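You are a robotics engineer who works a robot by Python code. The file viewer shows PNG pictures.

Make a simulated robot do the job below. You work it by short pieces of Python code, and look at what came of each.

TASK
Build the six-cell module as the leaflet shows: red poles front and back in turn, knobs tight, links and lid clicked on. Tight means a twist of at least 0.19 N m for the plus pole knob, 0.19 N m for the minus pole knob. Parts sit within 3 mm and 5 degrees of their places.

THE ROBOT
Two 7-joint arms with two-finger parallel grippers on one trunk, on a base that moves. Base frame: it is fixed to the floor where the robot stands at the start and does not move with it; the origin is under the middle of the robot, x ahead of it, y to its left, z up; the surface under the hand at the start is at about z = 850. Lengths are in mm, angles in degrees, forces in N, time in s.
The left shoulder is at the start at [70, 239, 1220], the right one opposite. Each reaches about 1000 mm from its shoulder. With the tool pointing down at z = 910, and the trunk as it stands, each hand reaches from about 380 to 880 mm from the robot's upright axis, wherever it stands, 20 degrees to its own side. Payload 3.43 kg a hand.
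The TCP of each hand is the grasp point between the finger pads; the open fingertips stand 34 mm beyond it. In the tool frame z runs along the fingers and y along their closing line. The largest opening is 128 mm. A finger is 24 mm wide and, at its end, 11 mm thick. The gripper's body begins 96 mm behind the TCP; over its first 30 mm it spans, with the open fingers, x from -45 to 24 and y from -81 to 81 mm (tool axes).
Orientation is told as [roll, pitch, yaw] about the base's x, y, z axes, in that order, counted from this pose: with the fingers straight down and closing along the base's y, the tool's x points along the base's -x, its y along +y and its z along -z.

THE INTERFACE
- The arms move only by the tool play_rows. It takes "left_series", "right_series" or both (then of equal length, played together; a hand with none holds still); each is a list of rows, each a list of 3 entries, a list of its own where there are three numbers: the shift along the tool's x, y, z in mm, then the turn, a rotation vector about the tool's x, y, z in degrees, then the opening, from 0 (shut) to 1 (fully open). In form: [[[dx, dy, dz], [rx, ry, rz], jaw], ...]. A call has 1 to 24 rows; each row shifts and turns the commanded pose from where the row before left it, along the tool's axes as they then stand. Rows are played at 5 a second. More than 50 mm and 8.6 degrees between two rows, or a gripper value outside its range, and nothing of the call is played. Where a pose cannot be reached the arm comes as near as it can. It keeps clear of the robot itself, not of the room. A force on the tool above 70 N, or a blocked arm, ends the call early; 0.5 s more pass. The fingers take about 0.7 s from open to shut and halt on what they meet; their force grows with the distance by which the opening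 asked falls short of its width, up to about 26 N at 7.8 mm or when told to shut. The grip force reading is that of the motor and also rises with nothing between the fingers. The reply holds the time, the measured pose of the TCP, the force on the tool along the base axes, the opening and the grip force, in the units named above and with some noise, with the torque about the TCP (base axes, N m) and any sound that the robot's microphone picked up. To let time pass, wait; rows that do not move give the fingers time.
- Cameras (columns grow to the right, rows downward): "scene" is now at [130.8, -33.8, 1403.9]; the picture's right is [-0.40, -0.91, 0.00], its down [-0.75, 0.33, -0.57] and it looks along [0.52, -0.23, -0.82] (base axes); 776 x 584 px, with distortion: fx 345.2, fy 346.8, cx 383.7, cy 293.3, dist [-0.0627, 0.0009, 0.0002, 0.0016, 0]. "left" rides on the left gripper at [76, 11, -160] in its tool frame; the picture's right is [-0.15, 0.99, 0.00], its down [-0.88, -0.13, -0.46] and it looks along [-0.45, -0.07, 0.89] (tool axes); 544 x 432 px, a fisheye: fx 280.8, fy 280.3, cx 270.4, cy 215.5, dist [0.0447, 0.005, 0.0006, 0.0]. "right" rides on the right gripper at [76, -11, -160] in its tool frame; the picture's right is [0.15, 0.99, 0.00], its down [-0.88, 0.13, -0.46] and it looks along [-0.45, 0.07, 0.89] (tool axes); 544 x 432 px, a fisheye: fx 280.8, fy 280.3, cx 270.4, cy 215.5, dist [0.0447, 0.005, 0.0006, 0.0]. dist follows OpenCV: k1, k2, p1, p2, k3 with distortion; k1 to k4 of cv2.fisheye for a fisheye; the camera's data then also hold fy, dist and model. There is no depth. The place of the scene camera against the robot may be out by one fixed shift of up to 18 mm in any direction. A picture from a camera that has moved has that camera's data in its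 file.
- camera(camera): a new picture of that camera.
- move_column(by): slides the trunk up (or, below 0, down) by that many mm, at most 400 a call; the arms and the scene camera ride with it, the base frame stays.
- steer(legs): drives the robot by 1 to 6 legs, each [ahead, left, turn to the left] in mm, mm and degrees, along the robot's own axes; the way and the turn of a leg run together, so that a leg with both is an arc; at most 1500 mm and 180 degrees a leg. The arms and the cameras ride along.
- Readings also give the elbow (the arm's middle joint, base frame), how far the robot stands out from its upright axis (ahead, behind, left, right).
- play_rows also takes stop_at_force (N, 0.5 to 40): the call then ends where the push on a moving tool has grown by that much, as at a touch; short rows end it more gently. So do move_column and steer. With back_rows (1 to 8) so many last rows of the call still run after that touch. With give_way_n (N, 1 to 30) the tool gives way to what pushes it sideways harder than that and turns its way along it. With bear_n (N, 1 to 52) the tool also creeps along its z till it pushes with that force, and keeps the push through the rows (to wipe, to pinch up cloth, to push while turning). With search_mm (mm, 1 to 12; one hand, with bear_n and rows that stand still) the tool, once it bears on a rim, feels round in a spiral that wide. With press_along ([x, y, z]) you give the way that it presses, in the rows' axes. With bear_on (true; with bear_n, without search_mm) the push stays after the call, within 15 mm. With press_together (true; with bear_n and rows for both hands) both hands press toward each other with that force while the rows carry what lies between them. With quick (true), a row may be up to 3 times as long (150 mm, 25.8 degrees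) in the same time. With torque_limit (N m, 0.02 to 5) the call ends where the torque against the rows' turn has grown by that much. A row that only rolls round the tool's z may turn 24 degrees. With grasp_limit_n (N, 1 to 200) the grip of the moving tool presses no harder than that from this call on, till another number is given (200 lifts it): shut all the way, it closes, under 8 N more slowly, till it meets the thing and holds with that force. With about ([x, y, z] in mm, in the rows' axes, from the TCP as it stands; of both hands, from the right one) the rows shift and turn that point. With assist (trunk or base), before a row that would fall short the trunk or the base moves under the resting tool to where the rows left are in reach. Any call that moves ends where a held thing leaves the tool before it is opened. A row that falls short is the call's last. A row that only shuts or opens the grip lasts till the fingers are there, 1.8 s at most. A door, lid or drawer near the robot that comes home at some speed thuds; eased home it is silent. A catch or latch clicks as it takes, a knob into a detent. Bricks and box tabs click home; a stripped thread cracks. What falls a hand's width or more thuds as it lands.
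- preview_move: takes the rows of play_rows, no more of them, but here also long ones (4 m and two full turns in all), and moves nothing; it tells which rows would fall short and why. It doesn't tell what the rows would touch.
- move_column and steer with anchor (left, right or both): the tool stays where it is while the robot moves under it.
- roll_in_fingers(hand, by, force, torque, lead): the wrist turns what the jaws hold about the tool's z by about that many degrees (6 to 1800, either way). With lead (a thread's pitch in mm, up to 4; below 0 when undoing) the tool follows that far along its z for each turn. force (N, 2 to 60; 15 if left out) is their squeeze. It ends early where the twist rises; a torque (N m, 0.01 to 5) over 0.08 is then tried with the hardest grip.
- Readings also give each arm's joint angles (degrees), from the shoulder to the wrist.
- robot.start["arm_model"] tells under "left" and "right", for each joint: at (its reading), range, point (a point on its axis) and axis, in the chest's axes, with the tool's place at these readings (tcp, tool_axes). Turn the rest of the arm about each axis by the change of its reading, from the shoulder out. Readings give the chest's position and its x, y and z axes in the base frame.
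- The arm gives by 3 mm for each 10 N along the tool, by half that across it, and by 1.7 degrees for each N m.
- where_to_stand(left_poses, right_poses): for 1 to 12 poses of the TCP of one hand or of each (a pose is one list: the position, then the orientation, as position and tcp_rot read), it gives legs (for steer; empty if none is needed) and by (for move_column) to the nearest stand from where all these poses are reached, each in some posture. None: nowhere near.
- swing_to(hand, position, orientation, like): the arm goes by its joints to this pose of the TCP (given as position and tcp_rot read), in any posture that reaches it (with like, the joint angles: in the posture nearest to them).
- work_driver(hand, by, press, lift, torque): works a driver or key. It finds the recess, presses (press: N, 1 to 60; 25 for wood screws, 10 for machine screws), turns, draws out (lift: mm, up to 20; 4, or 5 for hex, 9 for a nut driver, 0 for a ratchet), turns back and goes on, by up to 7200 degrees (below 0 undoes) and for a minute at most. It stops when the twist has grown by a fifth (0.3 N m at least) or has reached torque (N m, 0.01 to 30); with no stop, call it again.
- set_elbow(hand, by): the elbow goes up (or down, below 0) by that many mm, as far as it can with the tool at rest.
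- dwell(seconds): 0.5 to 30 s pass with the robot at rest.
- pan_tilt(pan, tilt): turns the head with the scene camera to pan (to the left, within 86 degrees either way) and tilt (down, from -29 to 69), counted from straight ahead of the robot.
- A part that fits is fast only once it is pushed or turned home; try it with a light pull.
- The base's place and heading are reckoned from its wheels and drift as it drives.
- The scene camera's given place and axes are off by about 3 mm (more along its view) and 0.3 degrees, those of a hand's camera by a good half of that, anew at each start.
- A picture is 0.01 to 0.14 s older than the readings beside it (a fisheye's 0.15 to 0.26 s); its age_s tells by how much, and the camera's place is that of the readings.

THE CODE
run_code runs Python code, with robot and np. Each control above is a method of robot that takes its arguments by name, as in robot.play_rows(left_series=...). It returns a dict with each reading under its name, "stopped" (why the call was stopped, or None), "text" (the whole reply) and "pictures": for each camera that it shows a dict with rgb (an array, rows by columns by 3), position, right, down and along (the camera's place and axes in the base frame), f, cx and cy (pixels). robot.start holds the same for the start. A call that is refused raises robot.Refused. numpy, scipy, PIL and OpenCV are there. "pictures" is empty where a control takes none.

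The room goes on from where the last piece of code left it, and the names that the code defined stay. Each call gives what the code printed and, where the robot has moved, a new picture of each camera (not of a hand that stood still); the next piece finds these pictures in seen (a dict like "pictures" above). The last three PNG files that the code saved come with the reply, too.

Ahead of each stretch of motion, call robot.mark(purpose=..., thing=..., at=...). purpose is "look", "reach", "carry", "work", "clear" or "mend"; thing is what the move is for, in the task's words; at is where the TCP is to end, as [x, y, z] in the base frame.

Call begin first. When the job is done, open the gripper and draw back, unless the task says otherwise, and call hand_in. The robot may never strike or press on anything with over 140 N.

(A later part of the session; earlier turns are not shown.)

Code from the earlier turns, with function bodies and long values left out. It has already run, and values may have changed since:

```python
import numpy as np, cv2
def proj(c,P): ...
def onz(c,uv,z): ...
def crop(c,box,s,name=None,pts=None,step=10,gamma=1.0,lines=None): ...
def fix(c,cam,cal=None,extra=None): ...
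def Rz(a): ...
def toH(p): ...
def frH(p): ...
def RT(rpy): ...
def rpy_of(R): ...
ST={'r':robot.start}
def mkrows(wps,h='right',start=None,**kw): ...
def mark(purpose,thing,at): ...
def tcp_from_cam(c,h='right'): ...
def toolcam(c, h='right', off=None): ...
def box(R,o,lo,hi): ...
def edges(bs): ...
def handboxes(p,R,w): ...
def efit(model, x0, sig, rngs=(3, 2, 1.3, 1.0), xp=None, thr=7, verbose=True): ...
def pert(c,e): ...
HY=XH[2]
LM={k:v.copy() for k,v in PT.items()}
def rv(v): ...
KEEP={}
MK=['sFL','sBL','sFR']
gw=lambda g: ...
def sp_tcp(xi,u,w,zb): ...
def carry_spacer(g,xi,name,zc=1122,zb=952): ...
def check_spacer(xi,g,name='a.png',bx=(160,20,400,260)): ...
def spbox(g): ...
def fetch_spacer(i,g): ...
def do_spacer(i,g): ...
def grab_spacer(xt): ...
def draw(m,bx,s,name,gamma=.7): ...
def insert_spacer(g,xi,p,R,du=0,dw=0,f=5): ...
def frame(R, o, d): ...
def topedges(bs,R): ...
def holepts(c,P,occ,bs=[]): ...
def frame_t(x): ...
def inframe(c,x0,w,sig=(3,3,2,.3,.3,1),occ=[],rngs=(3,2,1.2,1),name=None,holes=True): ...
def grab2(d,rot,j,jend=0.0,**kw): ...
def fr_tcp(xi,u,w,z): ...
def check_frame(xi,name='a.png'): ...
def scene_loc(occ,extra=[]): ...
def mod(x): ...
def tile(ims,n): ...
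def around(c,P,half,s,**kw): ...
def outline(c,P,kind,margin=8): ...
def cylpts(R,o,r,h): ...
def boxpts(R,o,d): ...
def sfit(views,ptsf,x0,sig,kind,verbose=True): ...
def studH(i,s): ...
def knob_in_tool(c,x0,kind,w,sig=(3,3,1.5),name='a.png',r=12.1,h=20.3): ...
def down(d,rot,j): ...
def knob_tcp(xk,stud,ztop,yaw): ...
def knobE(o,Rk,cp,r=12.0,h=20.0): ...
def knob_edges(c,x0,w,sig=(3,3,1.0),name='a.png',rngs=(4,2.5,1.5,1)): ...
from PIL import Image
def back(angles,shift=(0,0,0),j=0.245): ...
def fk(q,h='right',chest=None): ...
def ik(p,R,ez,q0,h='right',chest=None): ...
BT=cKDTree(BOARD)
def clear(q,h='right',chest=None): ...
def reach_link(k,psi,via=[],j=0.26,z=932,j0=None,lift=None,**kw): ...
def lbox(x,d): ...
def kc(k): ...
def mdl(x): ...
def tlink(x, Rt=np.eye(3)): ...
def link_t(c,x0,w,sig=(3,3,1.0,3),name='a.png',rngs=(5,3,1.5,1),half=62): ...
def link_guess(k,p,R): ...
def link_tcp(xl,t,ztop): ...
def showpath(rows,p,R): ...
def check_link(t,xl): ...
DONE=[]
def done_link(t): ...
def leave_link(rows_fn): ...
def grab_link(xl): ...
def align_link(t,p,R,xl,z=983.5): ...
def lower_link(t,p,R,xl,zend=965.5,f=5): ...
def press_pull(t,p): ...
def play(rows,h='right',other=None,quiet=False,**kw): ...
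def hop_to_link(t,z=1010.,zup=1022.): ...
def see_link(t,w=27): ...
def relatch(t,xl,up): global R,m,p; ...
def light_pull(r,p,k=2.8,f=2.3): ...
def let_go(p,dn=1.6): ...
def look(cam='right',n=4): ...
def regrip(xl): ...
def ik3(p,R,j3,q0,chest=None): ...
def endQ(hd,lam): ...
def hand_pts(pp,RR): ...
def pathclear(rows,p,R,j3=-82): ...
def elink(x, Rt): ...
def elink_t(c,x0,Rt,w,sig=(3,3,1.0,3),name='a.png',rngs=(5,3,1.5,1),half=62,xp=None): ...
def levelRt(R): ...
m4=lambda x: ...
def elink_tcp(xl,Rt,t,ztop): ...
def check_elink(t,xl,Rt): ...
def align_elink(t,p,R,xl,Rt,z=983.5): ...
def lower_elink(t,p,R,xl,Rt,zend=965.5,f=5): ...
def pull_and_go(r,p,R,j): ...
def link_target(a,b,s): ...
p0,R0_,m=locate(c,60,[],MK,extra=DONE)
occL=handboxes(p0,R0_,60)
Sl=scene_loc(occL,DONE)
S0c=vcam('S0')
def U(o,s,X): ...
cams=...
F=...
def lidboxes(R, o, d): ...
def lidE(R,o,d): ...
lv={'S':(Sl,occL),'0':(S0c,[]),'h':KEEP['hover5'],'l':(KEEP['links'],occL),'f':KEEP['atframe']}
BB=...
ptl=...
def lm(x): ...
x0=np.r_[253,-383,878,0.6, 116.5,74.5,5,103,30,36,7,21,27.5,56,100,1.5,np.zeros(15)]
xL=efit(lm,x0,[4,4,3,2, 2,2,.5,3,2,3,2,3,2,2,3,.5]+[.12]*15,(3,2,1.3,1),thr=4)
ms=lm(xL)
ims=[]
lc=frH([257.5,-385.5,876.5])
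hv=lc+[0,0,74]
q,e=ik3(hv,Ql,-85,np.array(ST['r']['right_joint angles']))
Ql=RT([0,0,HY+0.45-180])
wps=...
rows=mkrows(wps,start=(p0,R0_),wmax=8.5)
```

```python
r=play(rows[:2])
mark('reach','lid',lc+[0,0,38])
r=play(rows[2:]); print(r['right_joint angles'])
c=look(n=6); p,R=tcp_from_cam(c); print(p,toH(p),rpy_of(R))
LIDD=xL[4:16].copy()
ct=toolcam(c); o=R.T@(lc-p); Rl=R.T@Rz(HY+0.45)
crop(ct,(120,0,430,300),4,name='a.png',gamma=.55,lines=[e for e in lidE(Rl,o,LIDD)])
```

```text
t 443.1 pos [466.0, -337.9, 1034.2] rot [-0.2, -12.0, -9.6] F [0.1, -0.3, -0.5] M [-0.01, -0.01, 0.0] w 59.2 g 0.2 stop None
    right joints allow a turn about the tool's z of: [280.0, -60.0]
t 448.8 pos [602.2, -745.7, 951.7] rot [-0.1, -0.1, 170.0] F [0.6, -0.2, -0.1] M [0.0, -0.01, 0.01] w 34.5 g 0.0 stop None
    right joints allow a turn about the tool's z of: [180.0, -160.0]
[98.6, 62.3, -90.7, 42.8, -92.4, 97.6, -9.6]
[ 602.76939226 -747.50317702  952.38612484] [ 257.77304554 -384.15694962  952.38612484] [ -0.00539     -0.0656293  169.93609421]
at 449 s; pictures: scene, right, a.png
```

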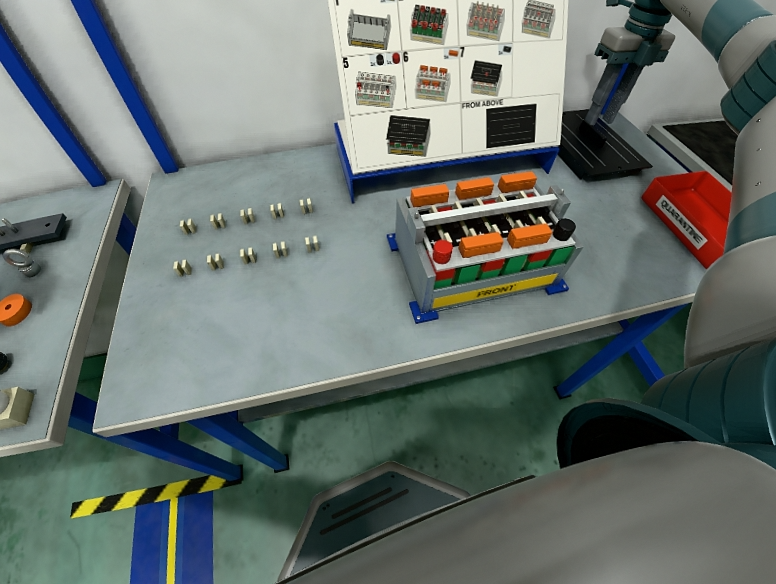

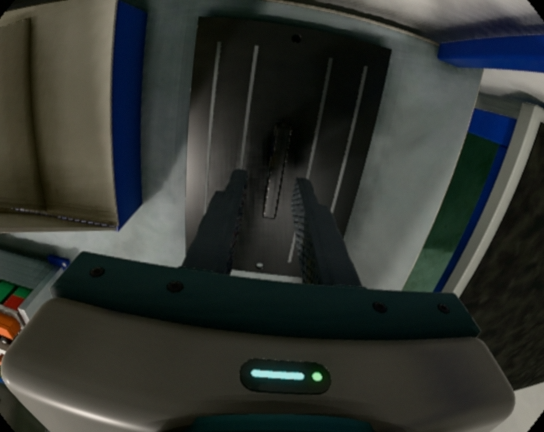

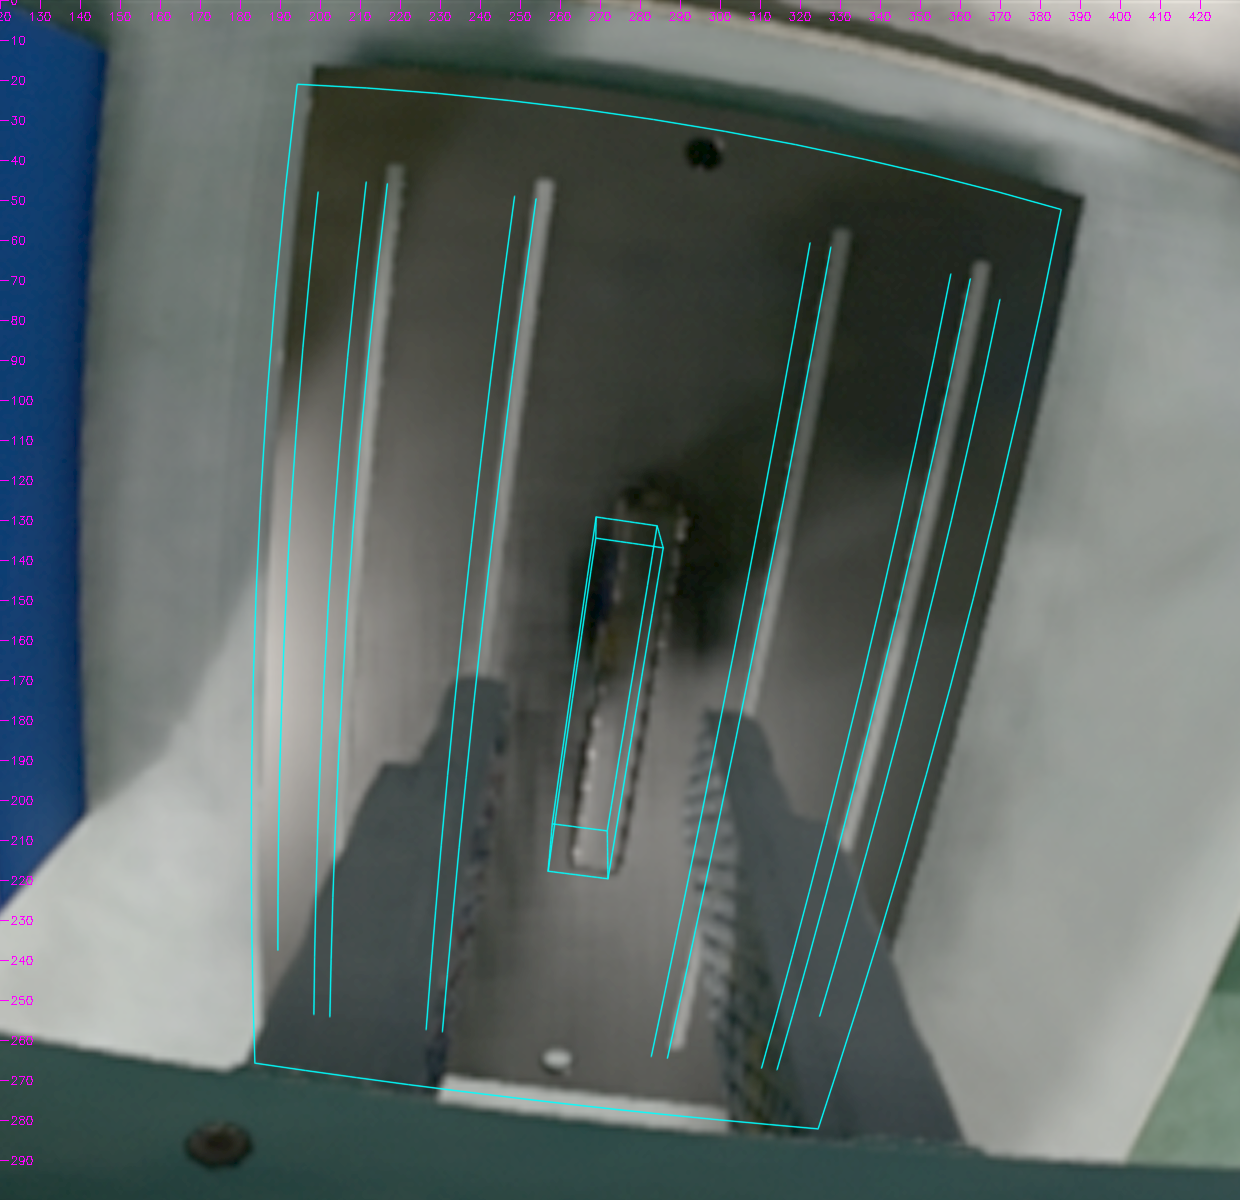

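```python
def lidE2(R,o,d):
    a,b,l1,l2,la,lw=d; E=[]
    S=lambda A,B:E.append([o+R@np.array(A,float),o+R@np.array(B,float)])
    for s in (-1,1):
        for k in range(4):
            t0,t1=-1+k/2,-.5+k/2
            S((t0*a,s*b,0),(t1*a,s*b,0)); S((s*a,t0*b,0),(s*a,t1*b,0))
            for l in (l1,l2):
                for e in (-lw,lw): S((t0*la,s*l+e,0),(t1*la,s*l+e,0))
    return np.array(E)
def blob(c,u0,rad,dark):
    g=c['rgb'].astype(float).mean(2); u=np.array(u0,float)
    for i in range(4):
        Y,X=np.mgrid[0:g.shape[0],0:g.shape[1]]; rr=np.hypot(X-u[0],Y-u[1]); ring=g[(rr>rad)&(rr<rad+2)]; bg=np.median(ring)
        d=(bg-g) if dark else (g-bg); d=np.where(rr<=rad,d,0); d=np.clip(d-0.3*d.max(),0,None); u=np.array([(d*X).sum(),(d*Y).sum()])/d.sum()
    return u
def lidR(x,Rt): 
    return Rt@Rz(x[3])@rv([x[4],x[5],0])
hb=handboxes(np.zeros(3),np.eye(3),34.5)
hfar=blob(c,(296,38.5),6,True); hnear=blob(c,(259,264.5),5,False); print(hfar,hnear)
Rup=R.T@Rz(np.degrees(np.arctan2(R[1,0],R[0,0])))
def lmt(x):
    R_=lidR(np.r_[x[:4],0,0],Rup); o=x[:3]
    fin=box(R_,o,(-37,-7,0),(37,7,24)); pl=box(R_,o,(-100,-60,-5),(100,60,-1))
    return [dict(c=ct,bs=[pl],occ=hb+[fin],E=lidE2(R_,o,x[4:10]),pts=(np.array([o+R_@[s*110.7,0,-2.5] for s in (1,-1)]),np.array([hfar,hnear]),0.2))]
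x0=np.r_[o+[3,4,0],0, 118,77,29.6,59.2,99.4,1.8]
xt=efit(lmt,x0,[4,4,2,2, 2,2,1,1,2,.5],(4,2.5,1.3,1),thr=3)
mm=lmt(xt)[0]; print(proj(ct,mm['pts'][0])-mm['pts'][1]); print(p+R@xt[:3],toH(p+R@xt[:3]))
R_=lidR(np.r_[xt[:4],0,0],Rup)
fe=edges([box(R_,xt[:3],(-35,-6,0),(35,6,23))])
crop(ct,(160,0,410,300),4,name='a.png',gamma=.55,pts=np.concatenate([mm['E'].reshape(-1,3),fe.reshape(-1,3),mm['pts'][0]]))
crop(ct,(235,110,320,230),9,name='b.png',gamma=.5,pts=fe.reshape(-1,3))
```

```text
[295.69393713  38.42738815] [259.33089931 264.48059185]
n 463 mad px 0.1 x [  3.16   5.05  78.33   0.05 120.1   79.83  30.16  60.33  99.4    1.49] sd [0.16 0.05 0.37 0.04 0.29 0.14 0.07 0.1  2.   0.04]
[[ 0.00863639 -0.06735209]
 [-0.10527615  0.06611902]]
[ 604.90906066 -753.00846226  874.05253942] [ 260.86712584 -389.18815361  874.05253942]
at 449 s; pictures: a.png, b.png
```

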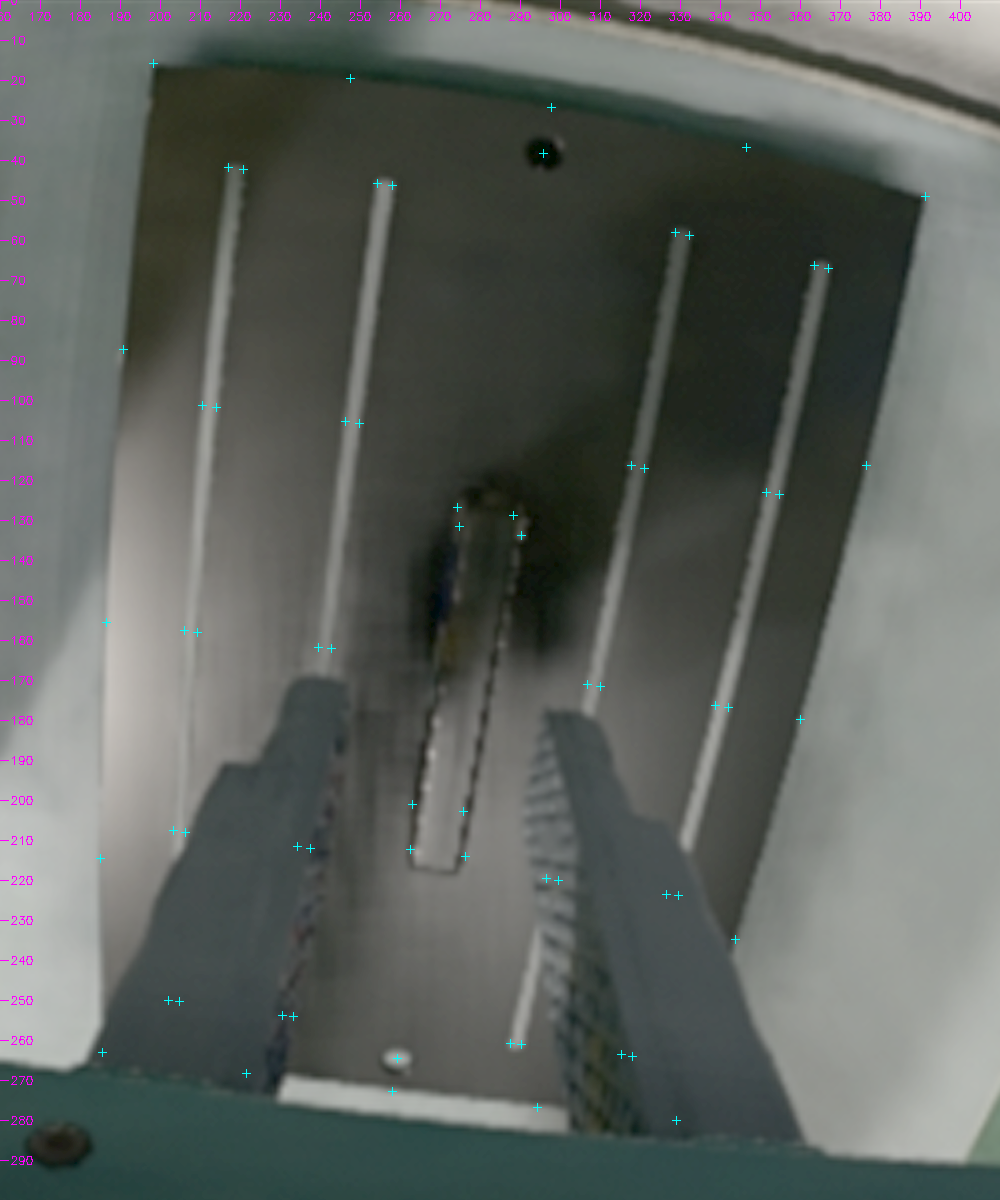

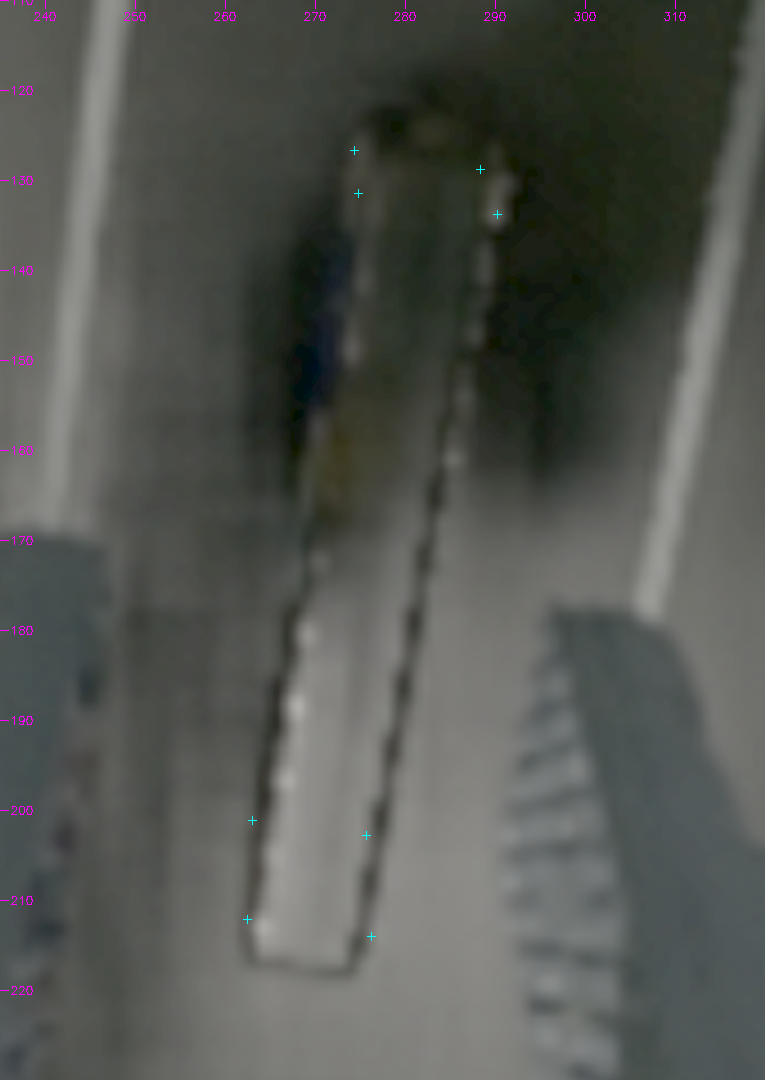

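```python
LID6=np.array([120.1,79.9,30.15,60.3,99.6,1.5])
r=grab2([xt[0]-0.2,xt[1]-0.55,xt[2]-39.0],[0,0,xt[3]+0.3],0.2)
def lid_t(c,x0,w,Rt,sig=(1.5,1.5,1.5,1,.7,.7),holes=True,name='a.png',rngs=(4,2.5,1.3,1),xp=None):
    ct=toolcam(c); hb=handboxes(np.zeros(3),np.eye(3),w)
    def f(x):
        R_=lidR(x,Rt); o=x[:3]; fin=box(R_,o,(-41,-7,0),(41,7,26)); pl=box(R_,o,(-100,-60,-5),(100,60,-1))
        return [dict(c=ct,bs=[pl],occ=hb+[fin],E=lidE2(R_,o,LID6))]
    x=efit(f,x0,sig,rngs,thr=3,xp=xp); R_=lidR(x,Rt)
    crop(ct,(130,0,440,300),4,name=name,gamma=.55,pts=np.concatenate([f(x)[0]['E'].reshape(-1,3),[x[:3]+R_@[s*110.7,0,z] for s in (1,-1) for z in (0,-5)]])); return x
c=look(n=6); p0,R0_=tcp_from_cam(c); print(p0,rpy_of(R0_))
RtL=np.diag([1.,-1,-1])
Rup=R0_.T@Rz(np.degrees(np.arctan2(R0_[1,0],R0_[0,0]))); print(Rup.round(3))
xd=lid_t(c,[0.2,0.55,39,0,0,0],r['right_width']+0.8,Rup)
```

```text
t 450.5 pos [604.7, -752.0, 912.7] rot [-0.1, 0.0, 170.0] F [0.5, -1.4, 1.3] M [0.11, 0.14, -0.06] w 11.5 g 26.0 stop None
    right joints allow a turn about the tool's z of: [180.0, -160.0]
[ 604.8468935  -752.20547418  911.50063728] [  0.05233642   0.08265962 169.98939471]
[[ 1.     0.     0.001]
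 [-0.    -1.     0.001]
 [ 0.001 -0.001 -1.   ]]
n 578 mad px 0.12 x [-0.14  0.62 37.99  0.   -0.24  0.04] sd [0.17 0.06 0.11 0.03 0.14 0.1 ]
at 451 s; pictures: scene, right, a.png
```

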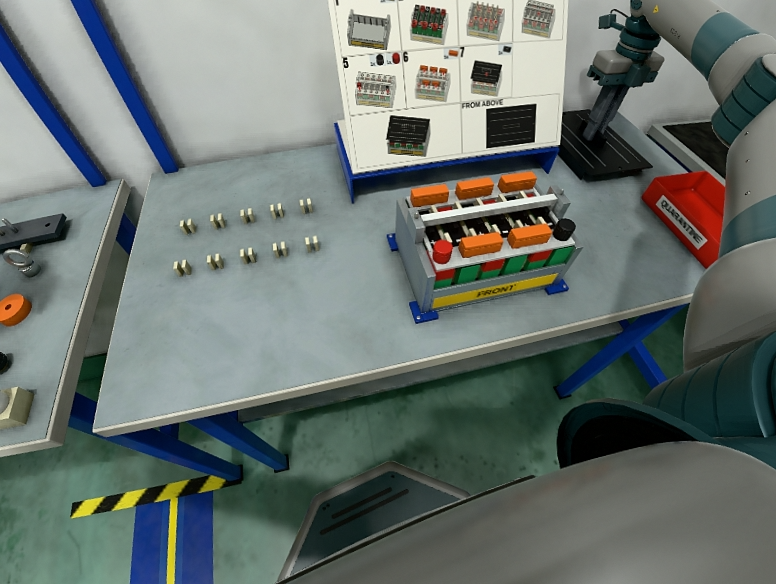

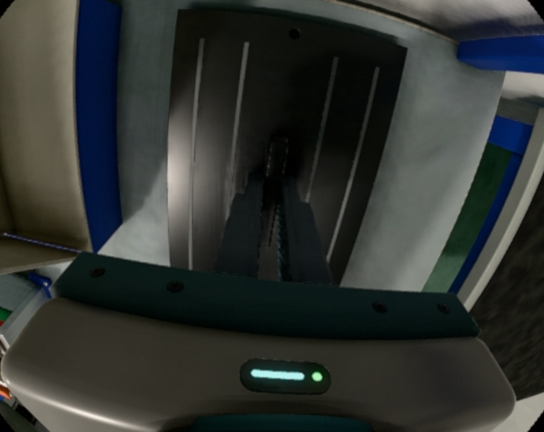

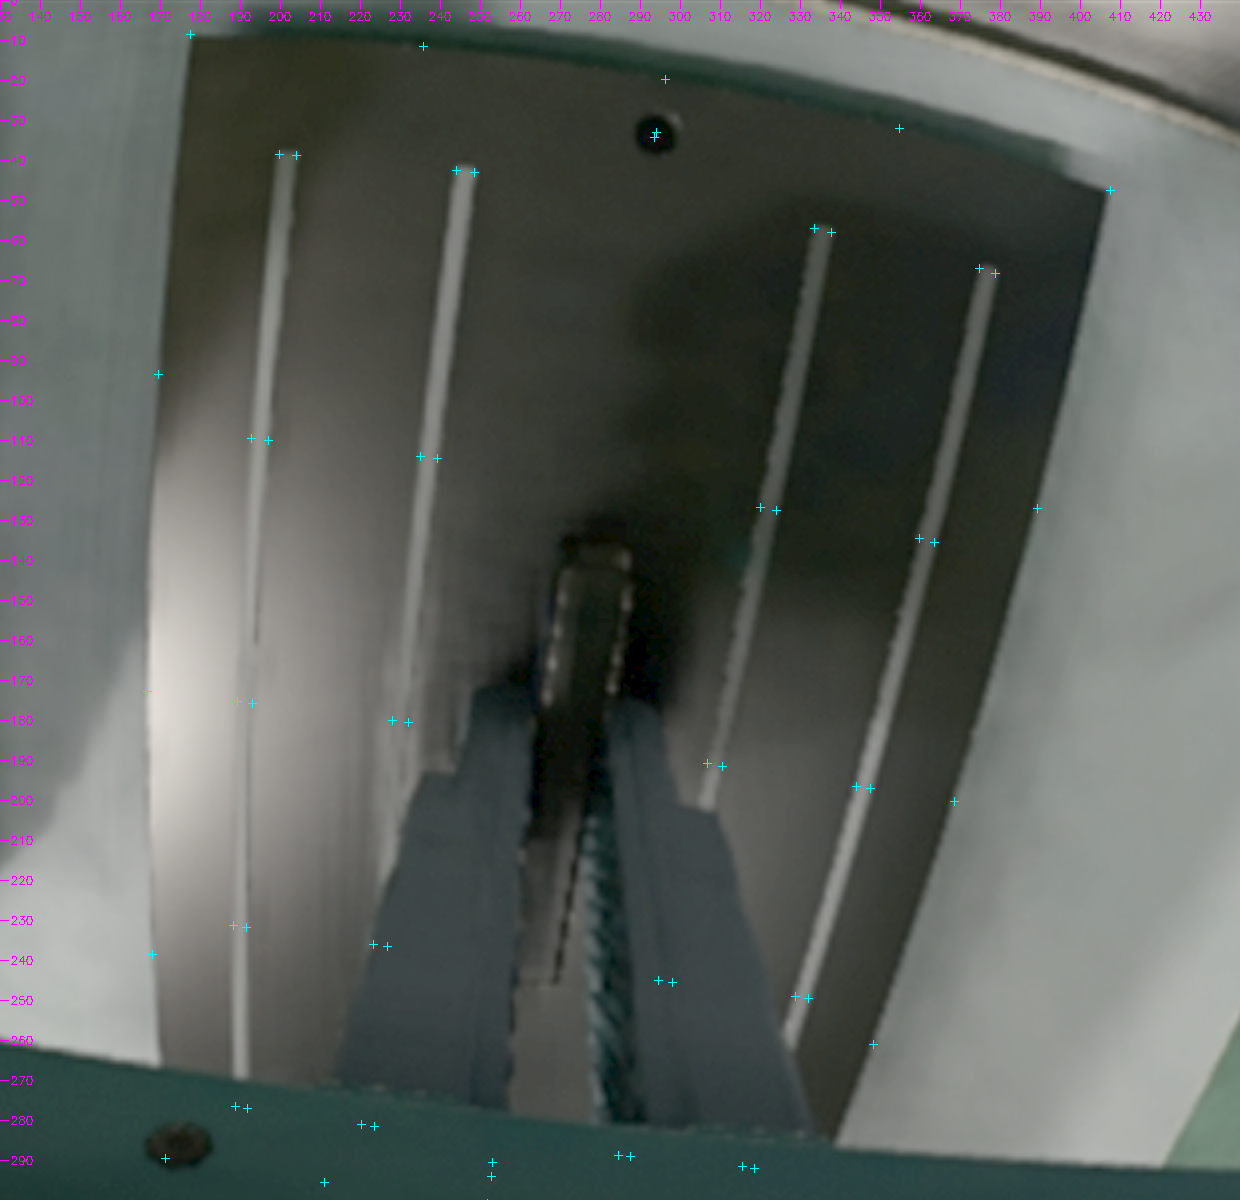

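```python
ims=[]
for k in ('links','overB12','overB56','blackdone','overB34'):
    cc=kc(k); row=[]
    for s_ in (1,-1):
        P=frH([0,s_*110.7,977]); uu=proj(cc,P)
        if 14<uu[0]<530 and 14<uu[1]<250: row.append(crop(cc,(int(uu[0])-12,int(uu[1])-12,int(uu[0])+12,int(uu[1])+12),11,gamma=1.3,pts=np.array([frH([0,s_*110.7,z]) for z in (973,977,981)])))
        else: row.append(np.zeros((264,264,3),np.uint8))
    ims.append(np.concatenate(row,0))
Image.fromarray(np.concatenate(ims,1)).save('a.png')
print({k:toH(v).round(1).tolist() for k,v in LM.items()}); print(MK)
s=look('scene'); sc=fix(s,'scene')
for uu in [(655,178),(713,172),(642,197),(712,268)]: print(uu,[toH(onz(sc,uu,z)).round(0) for z in (890,910)])
def lid_tcp(xd,Rt,ztop,off=(0,0),dyaw=0):
    Q=Rz(HY+90+dyaw)@lidR(xd,Rt).T; return frH([off[0],off[1],ztop])-Q@xd[:3],Q
RtL=Rup.copy()
q,Q=lid_tcp(xd,RtL,1001); print(q,rpy_of(Q))
wps=[(p0+[-3,0,85],R0_,0,45),(frH([110,-385,1050.]),RT([0,0,-172]),0,70),(frH([25,-215,1066.]),RT([0,0,-112]),0,60),(frH([0,-18,1064.]),Q,0,22),(q,Q,0,0)]
rows=mkrows(wps,start=(p0,R0_),vmax=38,amax=10)
pp=p0.copy();RR=R0_.copy()
G=np.array([[x,y,z] for x in np.linspace(-120,120,13) for y in (-80,80) for z in (38,64)]+[[x,y,38] for x in (-120,120) for y in np.linspace(-80,80,9)])
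for d,w,j in rows:
    pp=pp+RR@np.array(d); RR=RR@rv(w); W=pp+G@RR.T; Hh=np.array([toH(a) for a in W])
    print(toH(pp).round(0),rpy_of(RR).round(0)[2],'board',round(BT.query(W)[0].min()),'low',Hh[:,2].min().round(0),'u',Hh[:,0].min().round(0),Hh[:,0].max().round(0),'w',Hh[:,1].min().round(0),Hh[:,1].max().round(0))
print(len(rows),robot.preview_move(right_series=rows[:24])['text'][:400])
```

```text
{'Amt': [251.0, 368.7, 954.3], 'Apt': [251.1, 479.2, 954.7], 'Bm': [30.5, 345.3, 938.8], 'Bmt': [29.7, 372.9, 955.4], 'Bp': [32.0, 293.9, 938.8], 'Bpt': [32.7, 262.7, 955.3], 'Cm': [-36.3, 343.7, 939.0], 'Cmt': [-37.6, 316.5, 955.7], 'Cp': [-35.0, 394.9, 939.1], 'Cpt': [-34.9, 426.8, 956.0], 'Dm': [-118.8, 429.4, 939.3], 'Dmt': [-119.3, 402.2, 956.2], 'Dpt': [-119.5, 512.1, 957.1], 'Fp': [146.0, -20.5, 937.5], 'Fpt': [147.9, 11.3, 954.1], 'Kb': [-42.6, 541.2, 867.5], 'h2': [49.9, 54.0, 850.3], 'h4': [49.7, -18.0, 850.5], 'h6': [50.7, -90.5, 849.0], 'pL': [-0.1, 110.6, 978.3], 'pR': [0.4, -111.0, 977.5], 'sBL': [84.7, 123.9, 855.2], 'sFL': [-86.3, 123.2, 853.6], 'sFR': [-86.2, -123.3, 852.8], 'Fmt': [143.0, -100.1, 954.3]}
['sFL', 'sBL', 'sFR']
(655, 178) [array([  86., -417.,  890.]), array([  66., -385.,  910.])]
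(713, 172) [array([  80., -566.,  890.]), array([  60., -527.,  910.])]
(642, 197) [array([  42., -350.,  890.]), array([  24., -322.,  910.])]
(712, 268) [array([-131., -358.,  890.]), array([-141., -329.,  910.])]
[ 417.74036871 -323.13013671 1038.99479421] [  -0.18695091    0.12361603 -100.35623835]
[ 260. -388.  921.] 170.0 board 51 low 857.0 u 140.0 381.0 w -469.0 -308.0
[ 260. -389.  940.] 170.0 board 51 low 876.0 u 139.0 380.0 w -469.0 -308.0
[ 257. -389.  968.] 170.0 board 51 low 904.0 u 137.0 378.0 w -469.0 -308.0
[ 239. -388.  998.] 171.0 board 51 low 934.0 u 117.0 361.0 w -472.0 -305.0
[ 206. -388. 1015.] 176.0 board 46 low 951.0 u 78.0 335.0 w -481.0 -294.0
[ 172. -387. 1028.] -180.0 board 35 low 963.0 u 39.0 305.0 w -488.0 -286.0
[ 138. -380. 1039.] -175.0 board 13 low 975.0 u 1.0 275.0 w -488.0 -271.0
[ 111. -365. 1048.] -169.0 board 36 low 984.0 u -29.0 252.0 w -482.0 -247.0
[  97. -351. 1052.] -162.0 board 54 low 988.0 u -46.0 241.0 w -479.0 -223.0
[  85. -333. 1055.] -154.0 board 55 low 991.0 u -59.0 229.0 w -469.0 -198.0
[  73. -312. 1057.] -146.0 board 36 low 993.0 u -68.0 215.0 w -453.0 -171.0
[  63. -290. 1059.] -138.0 board 37 low 995.0 u -75.0 200.0 w -434.0 -146.0
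[  52. -268. 1061.] -131.0 board 54 low 997.0 u -78.0 181.0 w -412.0 -124.0
[  41. -246. 1063.] -123.0 board 73 low 999.0 u -79.0 161.0 w -387.0 -104.0
[  33. -223. 1064.] -115.0 board 92 low 1000.0 u -75.0 141.0 w -359.0 -86.0
[  24. -192. 1065.] -111.0 board 108 low 1001.0 u -76.0 124.0 w -324.0 -59.0
[  17. -155. 1065.] -108.0 board 117 low 1001.0 u -79.0 114.0 w -286.0 -25.0
[  13. -119. 1065.] -106.0 board 125 low 1001.0 u -79.0 105.0 w -247.0 9.0
[   8.  -82. 1065.] -104.0 board 133 low 1000.0 u -80.0 96.0 w -207.0 43.0
[   4.  -47. 1064.] -102.0 board 140 low 1000.0 u -80.0 87.0 w -169.0 76.0
[   1.  -19. 1059.] -100.0 board 144 low 995.0 u -80.0 80.0 w -139.0 101.0
[  -0.   -6. 1047.] -100.0 board 139 low 982.0 u -81.0 80.0 w -125.0 115.0
[  -1.    0. 1039.] -100.0 board 136 low 974.0 u -81.0 79.0 w -120.0 120.0
23 every row is in reach
at 451 s; pictures: scene, a.png
```

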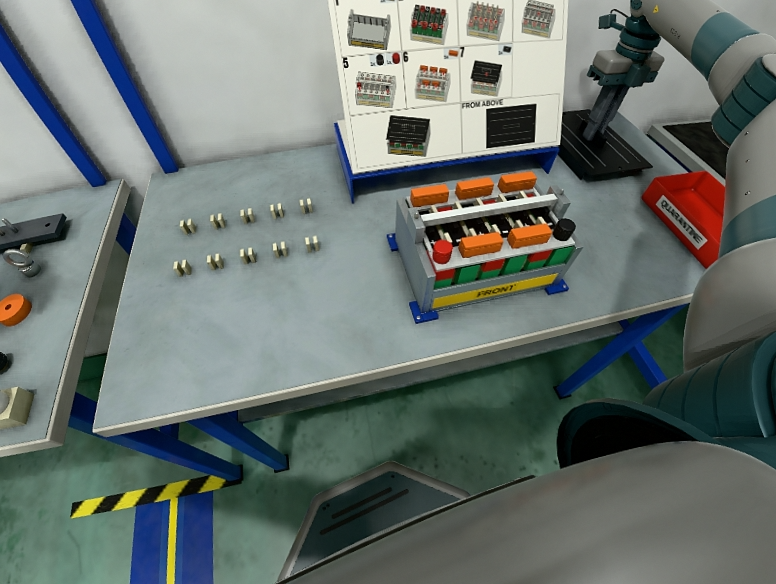

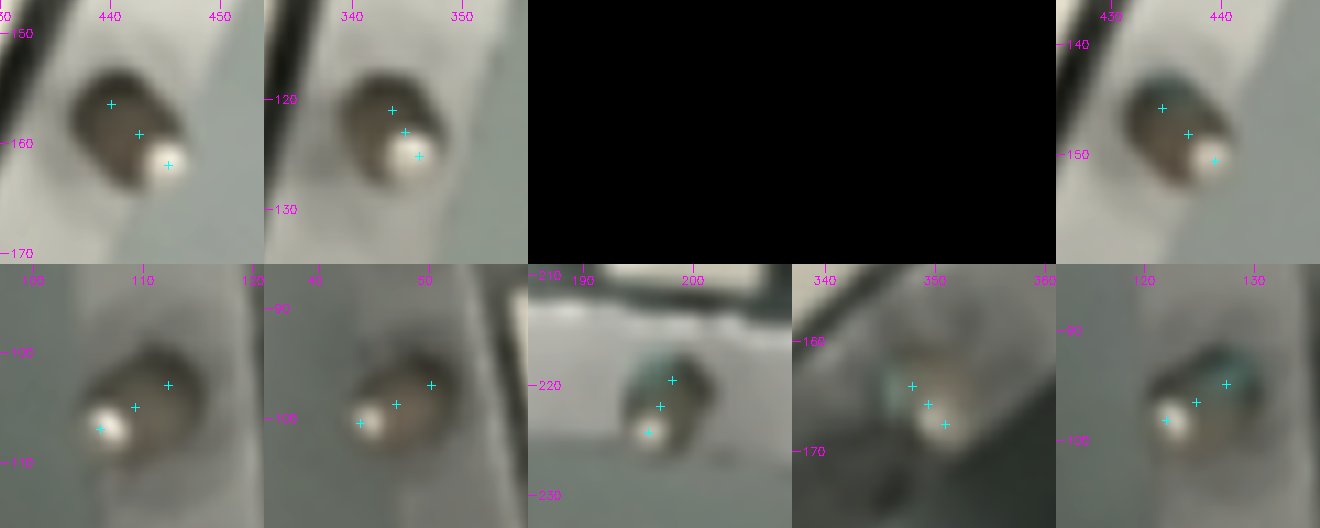

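```python
wps=[(p0+[-3,0,85],R0_,0,45),(frH([85,-395,1052.]),RT([0,0,-183]),0,60),(frH([15,-215,1066.]),RT([0,0,-116]),0,60),(frH([0,-18,1064.]),Q,0,22),(q,Q,0,0)]
rows=mkrows(wps,start=(p0,R0_),vmax=40,amax=11,wmax=8.4)
pp=p0.copy();RR=R0_.copy()
for d,w,j in rows:
    pp=pp+RR@np.array(d); RR=RR@rv(w); W=pp+G@RR.T; Hh=np.array([toH(a) for a in W])
    print(toH(pp).round(0),rpy_of(RR).round(0)[2],'board',round(BT.query(W)[0].min()),'low',Hh[:,2].min().round(0),'u',Hh[:,0].min().round(0),Hh[:,0].max().round(0),'w',Hh[:,1].min().round(0),Hh[:,1].max().round(0))
print(len(rows),robot.preview_move(right_series=rows[:24])['text'][:400])
```

```text
[ 260. -388.  922.] 170.0 board 51 low 858.0 u 140.0 381.0 w -469.0 -308.0
[ 260. -389.  943.] 170.0 board 51 low 879.0 u 139.0 380.0 w -469.0 -308.0
[ 255. -389.  975.] 170.0 board 51 low 910.0 u 135.0 376.0 w -470.0 -308.0
[ 230. -390. 1004.] 171.0 board 52 low 939.0 u 109.0 352.0 w -473.0 -307.0
[ 194. -391. 1017.] 173.0 board 51 low 953.0 u 70.0 318.0 w -477.0 -305.0
[ 157. -392. 1029.] 174.0 board 48 low 965.0 u 31.0 282.0 w -482.0 -303.0
[ 119. -391. 1041.] 176.0 board 41 low 977.0 u -8.0 247.0 w -483.0 -299.0
[  89. -377. 1050.] 179.0 board 43 low 986.0 u -42.0 221.0 w -476.0 -279.0
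[  76. -363. 1053.] -173.0 board 64 low 989.0 u -62.0 215.0 w -476.0 -251.0
[  66. -345. 1056.] -164.0 board 78 low 992.0 u -77.0 209.0 w -469.0 -221.0
[  57. -323. 1058.] -156.0 board 73 low 994.0 u -87.0 201.0 w -457.0 -190.0
[  48. -301. 1059.] -148.0 board 50 low 995.0 u -94.0 191.0 w -441.0 -161.0
[  40. -279. 1061.] -140.0 board 57 low 997.0 u -98.0 178.0 w -422.0 -135.0
[  32. -257. 1063.] -132.0 board 72 low 999.0 u -99.0 162.0 w -401.0 -113.0
[  24. -234. 1064.] -123.0 board 88 low 1000.0 u -96.0 145.0 w -376.0 -93.0
[  18. -209. 1065.] -116.0 board 105 low 1001.0 u -91.0 127.0 w -346.0 -72.0
[  12. -170. 1065.] -112.0 board 116 low 1001.0 u -92.0 115.0 w -305.0 -36.0
[   9. -131. 1065.] -109.0 board 123 low 1001.0 u -89.0 106.0 w -262.0 -0.0
[   6.  -92. 1065.] -106.0 board 131 low 1000.0 u -86.0 98.0 w -220.0 35.0
[   3.  -54. 1064.] -103.0 board 139 low 1000.0 u -83.0 88.0 w -177.0 70.0
[   0.  -23. 1061.] -100.0 board 145 low 996.0 u -80.0 80.0 w -142.0 98.0
[  -0.   -6. 1048.] -100.0 board 140 low 983.0 u -81.0 80.0 w -126.0 114.0
[  -0.    0. 1039.] -100.0 board 136 low 974.0 u -81.0 79.0 w -120.0 120.0
23 every row is in reach
at 451 s; pictures: scene
```

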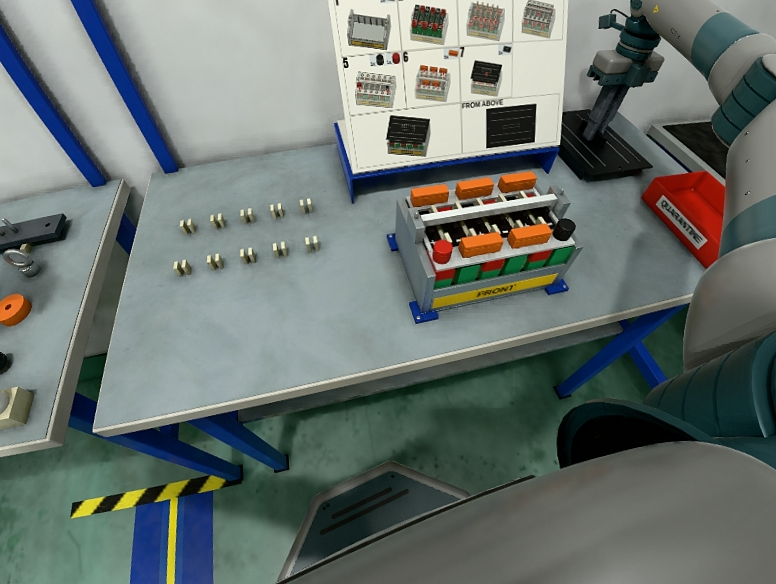

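```python
mark('carry','lid',[q[0],q[1],1016])
r=play(rows); print(r['right_joint angles'])
c=look(n=6); p,R=tcp_from_cam(c); print(p,toH(p),rpy_of(R))
xd2=lid_t(c,xd,r['right_width']+0.8,RtL,sig=(1,1,1,.5,1,2))
s=look('scene',6); sc=fix(s,'scene')
crop(sc,(370,110,620,340),5,name='b.png',gamma=.7)
print('lid top in H',toH(p+R@xd2[:3]), rpy_of(R@lidR(xd2,RtL)@np.diag([-1.,1,-1])))
```

```text
t 456.2 pos [420.6, -322.8, 1040.9] rot [-0.3, 0.1, -100.6] F [-0.1, -0.5, -2.5] M [0.01, 0.01, 0.01] w 11.5 g 26.2 stop None
    right joints allow a turn about the tool's z of: [200.0, -160.0]
[137.0, 62.5, -117.1, 129.8, -64.5, 89.3, -17.3]
[ 420.54575622 -323.57896539 1040.88986932] [   2.34093037    0.1237099  1040.88986932] [  -0.21097676   -0.0220719  -100.59679718]
n 611 mad px 0.15 x [-0.39  0.65 37.78  0.06  0.24 -0.2 ] sd [0.07 0.05 0.11 0.03 0.12 0.1 ]
lid top in H [   2.85370891   -0.28565479 1003.11201911] [ 0.5008593  -0.09666015 79.46128689]
at 456 s; pictures: scene, right, a.png, b.png
```

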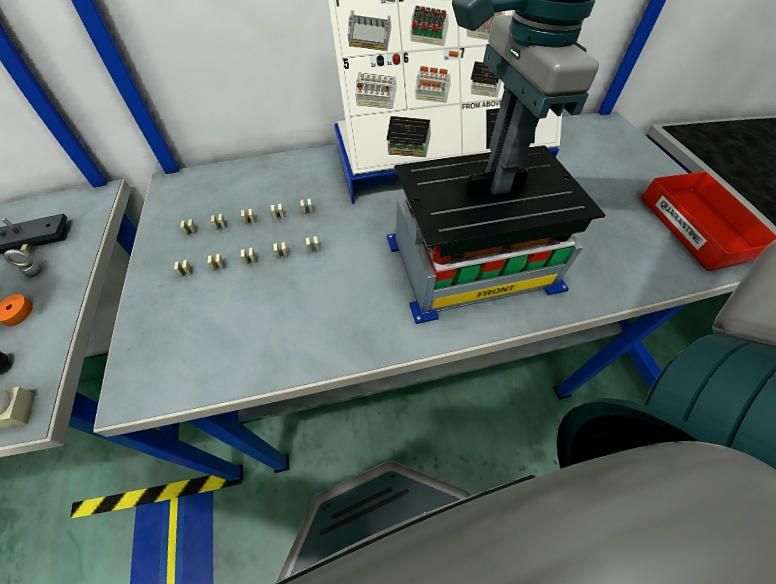

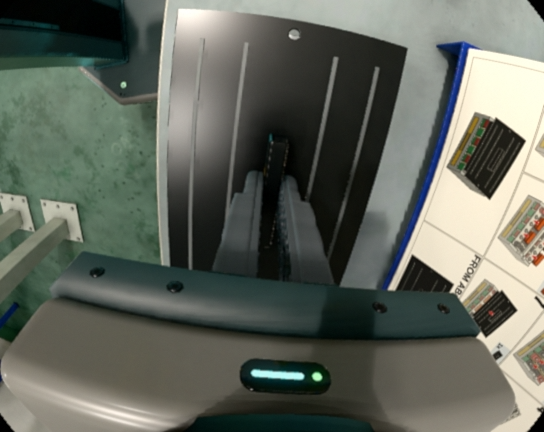

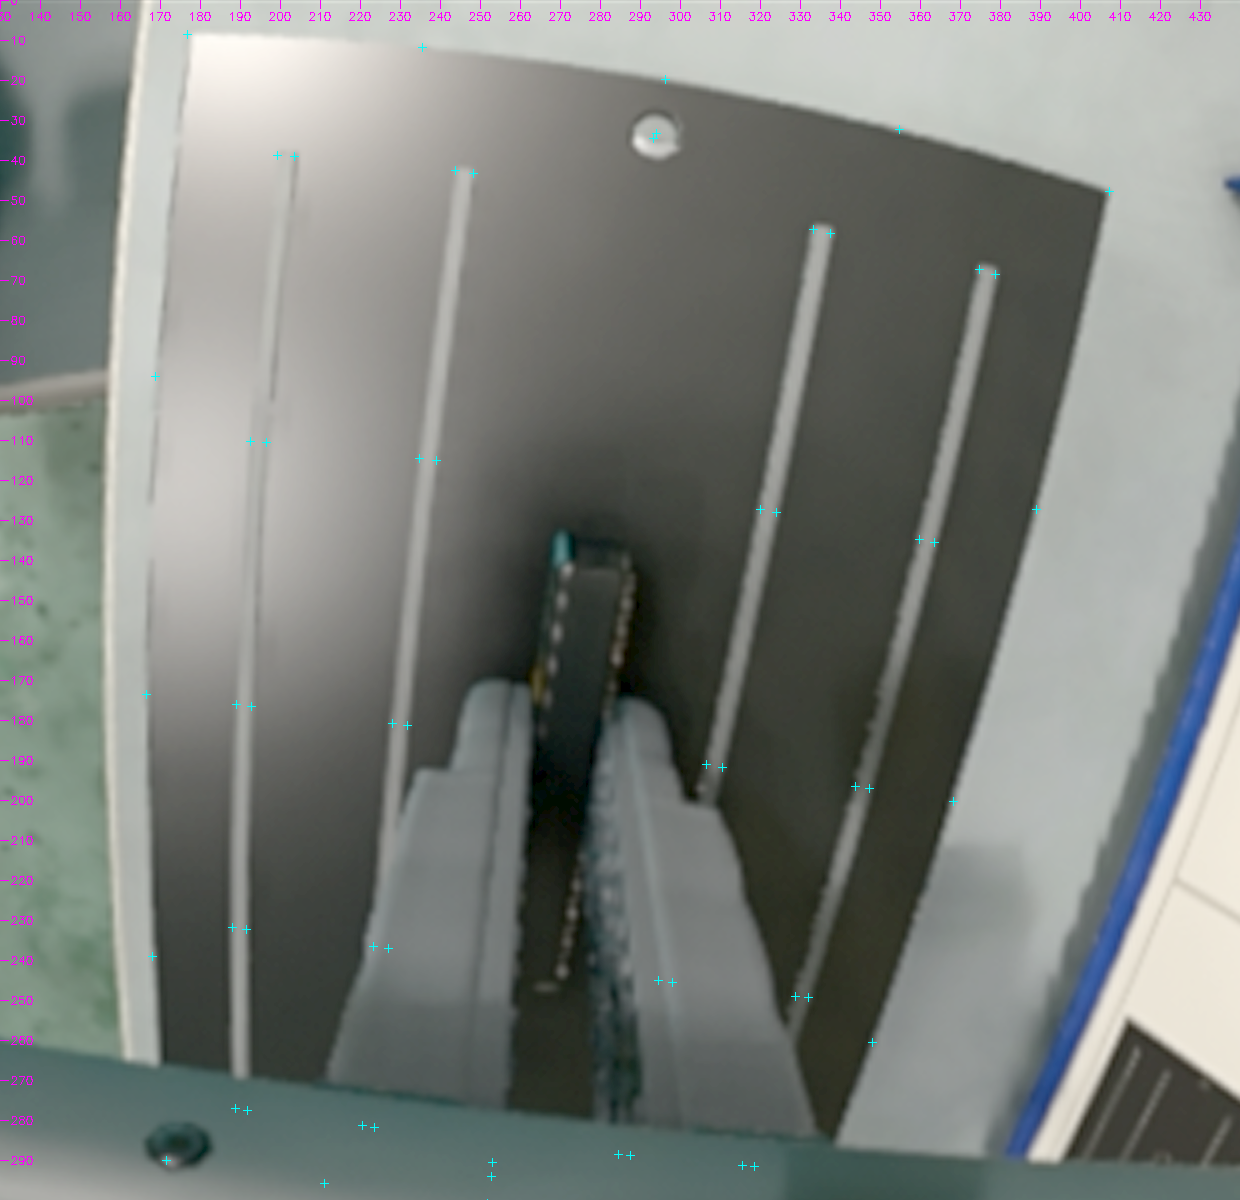

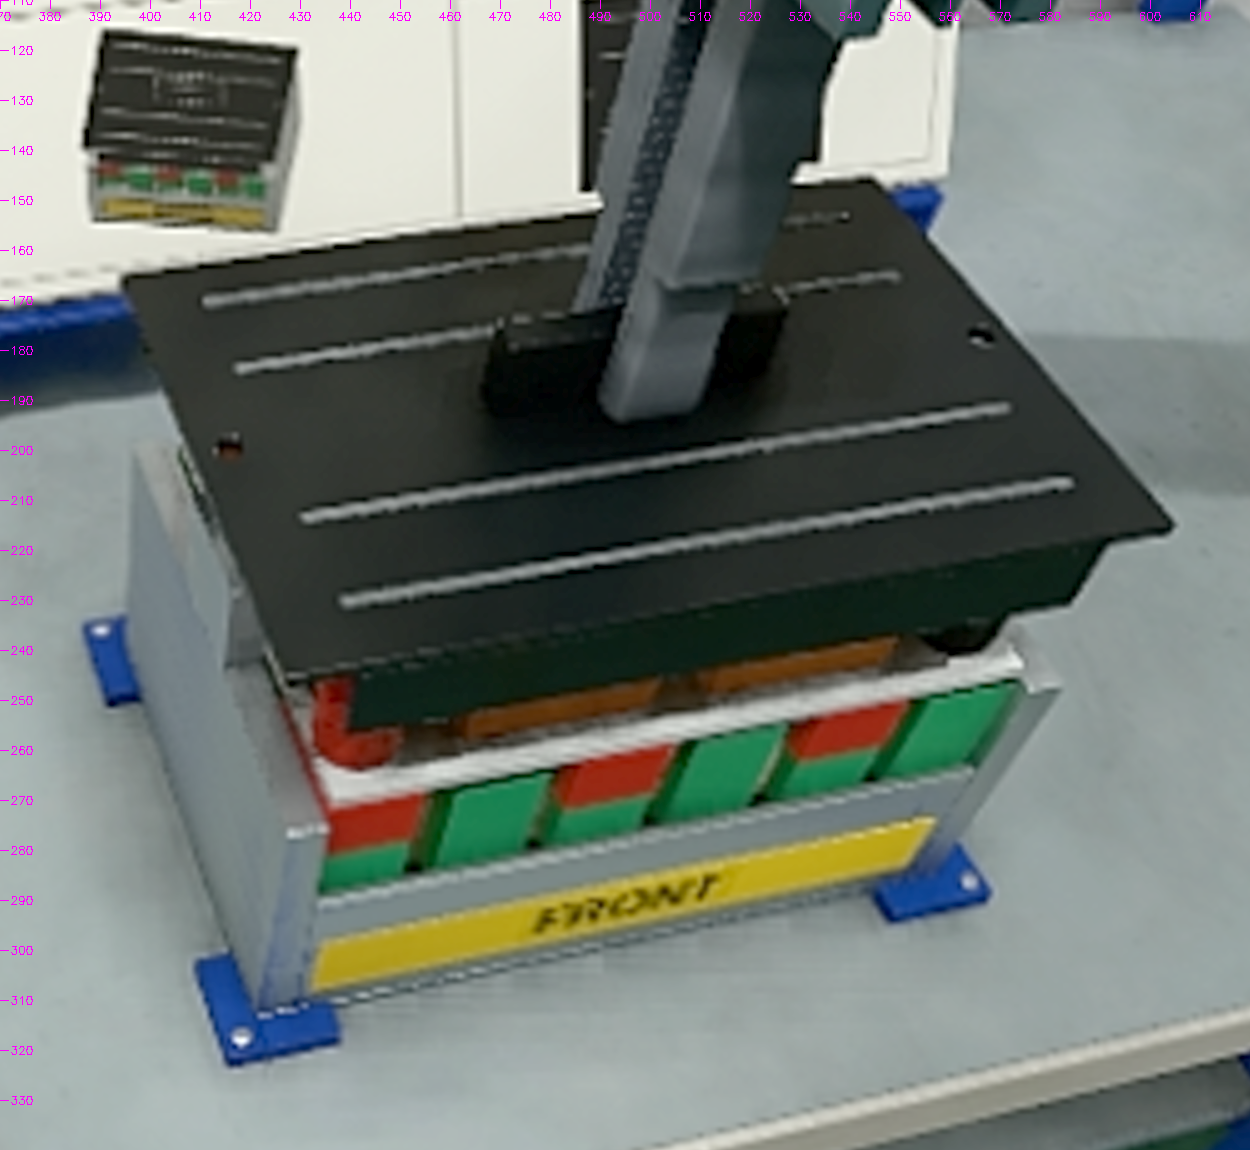

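```python
def lid_scene(x0,zsig=1.0,name='b.png',holes=True):
    p,R=tcp_from_cam(look()); w=ST['r']['right_width']+0.8; hb=handboxes(p,R,w)
    def Rl(x): return Rz(HY+90+x[3])@rv([x[4],x[5],0])
    def solid(x):
        o=frH(x[:3]); return [box(Rl(x),o,(-121,-81,-6),(121,81,0)),box(Rl(x),o,(-101,-81,-27),(101,81,0))]
    S=scene_loc(hb+solid(x0),DONE)
    def f(x):
        o=frH(x[:3]); R_=Rl(x)
        return [dict(c=S,bs=[box(R_,o,(-100,-60,-5),(100,60,-1))],occ=hb+[box(R_,o,(-41,-7,0),(41,7,26))],E=lidE2(R_,o,LID6))]
    x=efit(f,x0,[3,3,zsig,.5,.3,.3],(3,2,1.2,1),thr=5)
    o=frH(x[:3]); pts=np.concatenate([f(x)[0]['E'].reshape(-1,3),[o+Rl(x)@[s*110.7,0,0] for s in (1,-1)]])
    crop(S,(370,110,620,340),5,name=name,gamma=.7,pts=pts); return x,S
xs,Sx_=lid_scene(np.array([2.5,-0.3,1002,-0.2,0,0]),2.0)
def hole_view(c,x,name='a.png'):
    ct=toolcam(c); R_=lidR(x,RtL); o=x[:3]+R_@[110.7,0,0]; uu=proj(ct,o).round().astype(int); p,R=tcp_from_cam(c)
    pin=np.array([R.T@(frH([0,110.6,z])-p) for z in (973,980.5)])
    im=[crop(ct,(uu[0]-12,uu[1]-12,uu[0]+12,uu[1]+12),25,gamma=g,pts=pt) for g,pt in ((1.0,None),(2.2,np.r_[pin,[o]]))]
    Image.fromarray(np.concatenate(im,1)).save(name); print('pin px',proj(ct,pin).round(1).tolist(),'hole px',proj(ct,o).round(1))
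hole_view(c,xd2)
```

```text
n 471 mad px 0.22 x [-0.25  0.09 -0.28 -0.01 -0.03 -0.  ] sd [0.47 0.5  0.51 0.06 0.05 0.05]
n 367 mad px 0.16 x [   3.01    2.32 1003.03   -0.39    0.45    0.09] sd [0.57 0.39 0.52 0.12 0.11 0.12]
pin px [[286.7, 38.6], [287.3, 37.2]] hole px [294.   33.2]
at 456 s; pictures: b.png, a.png
```

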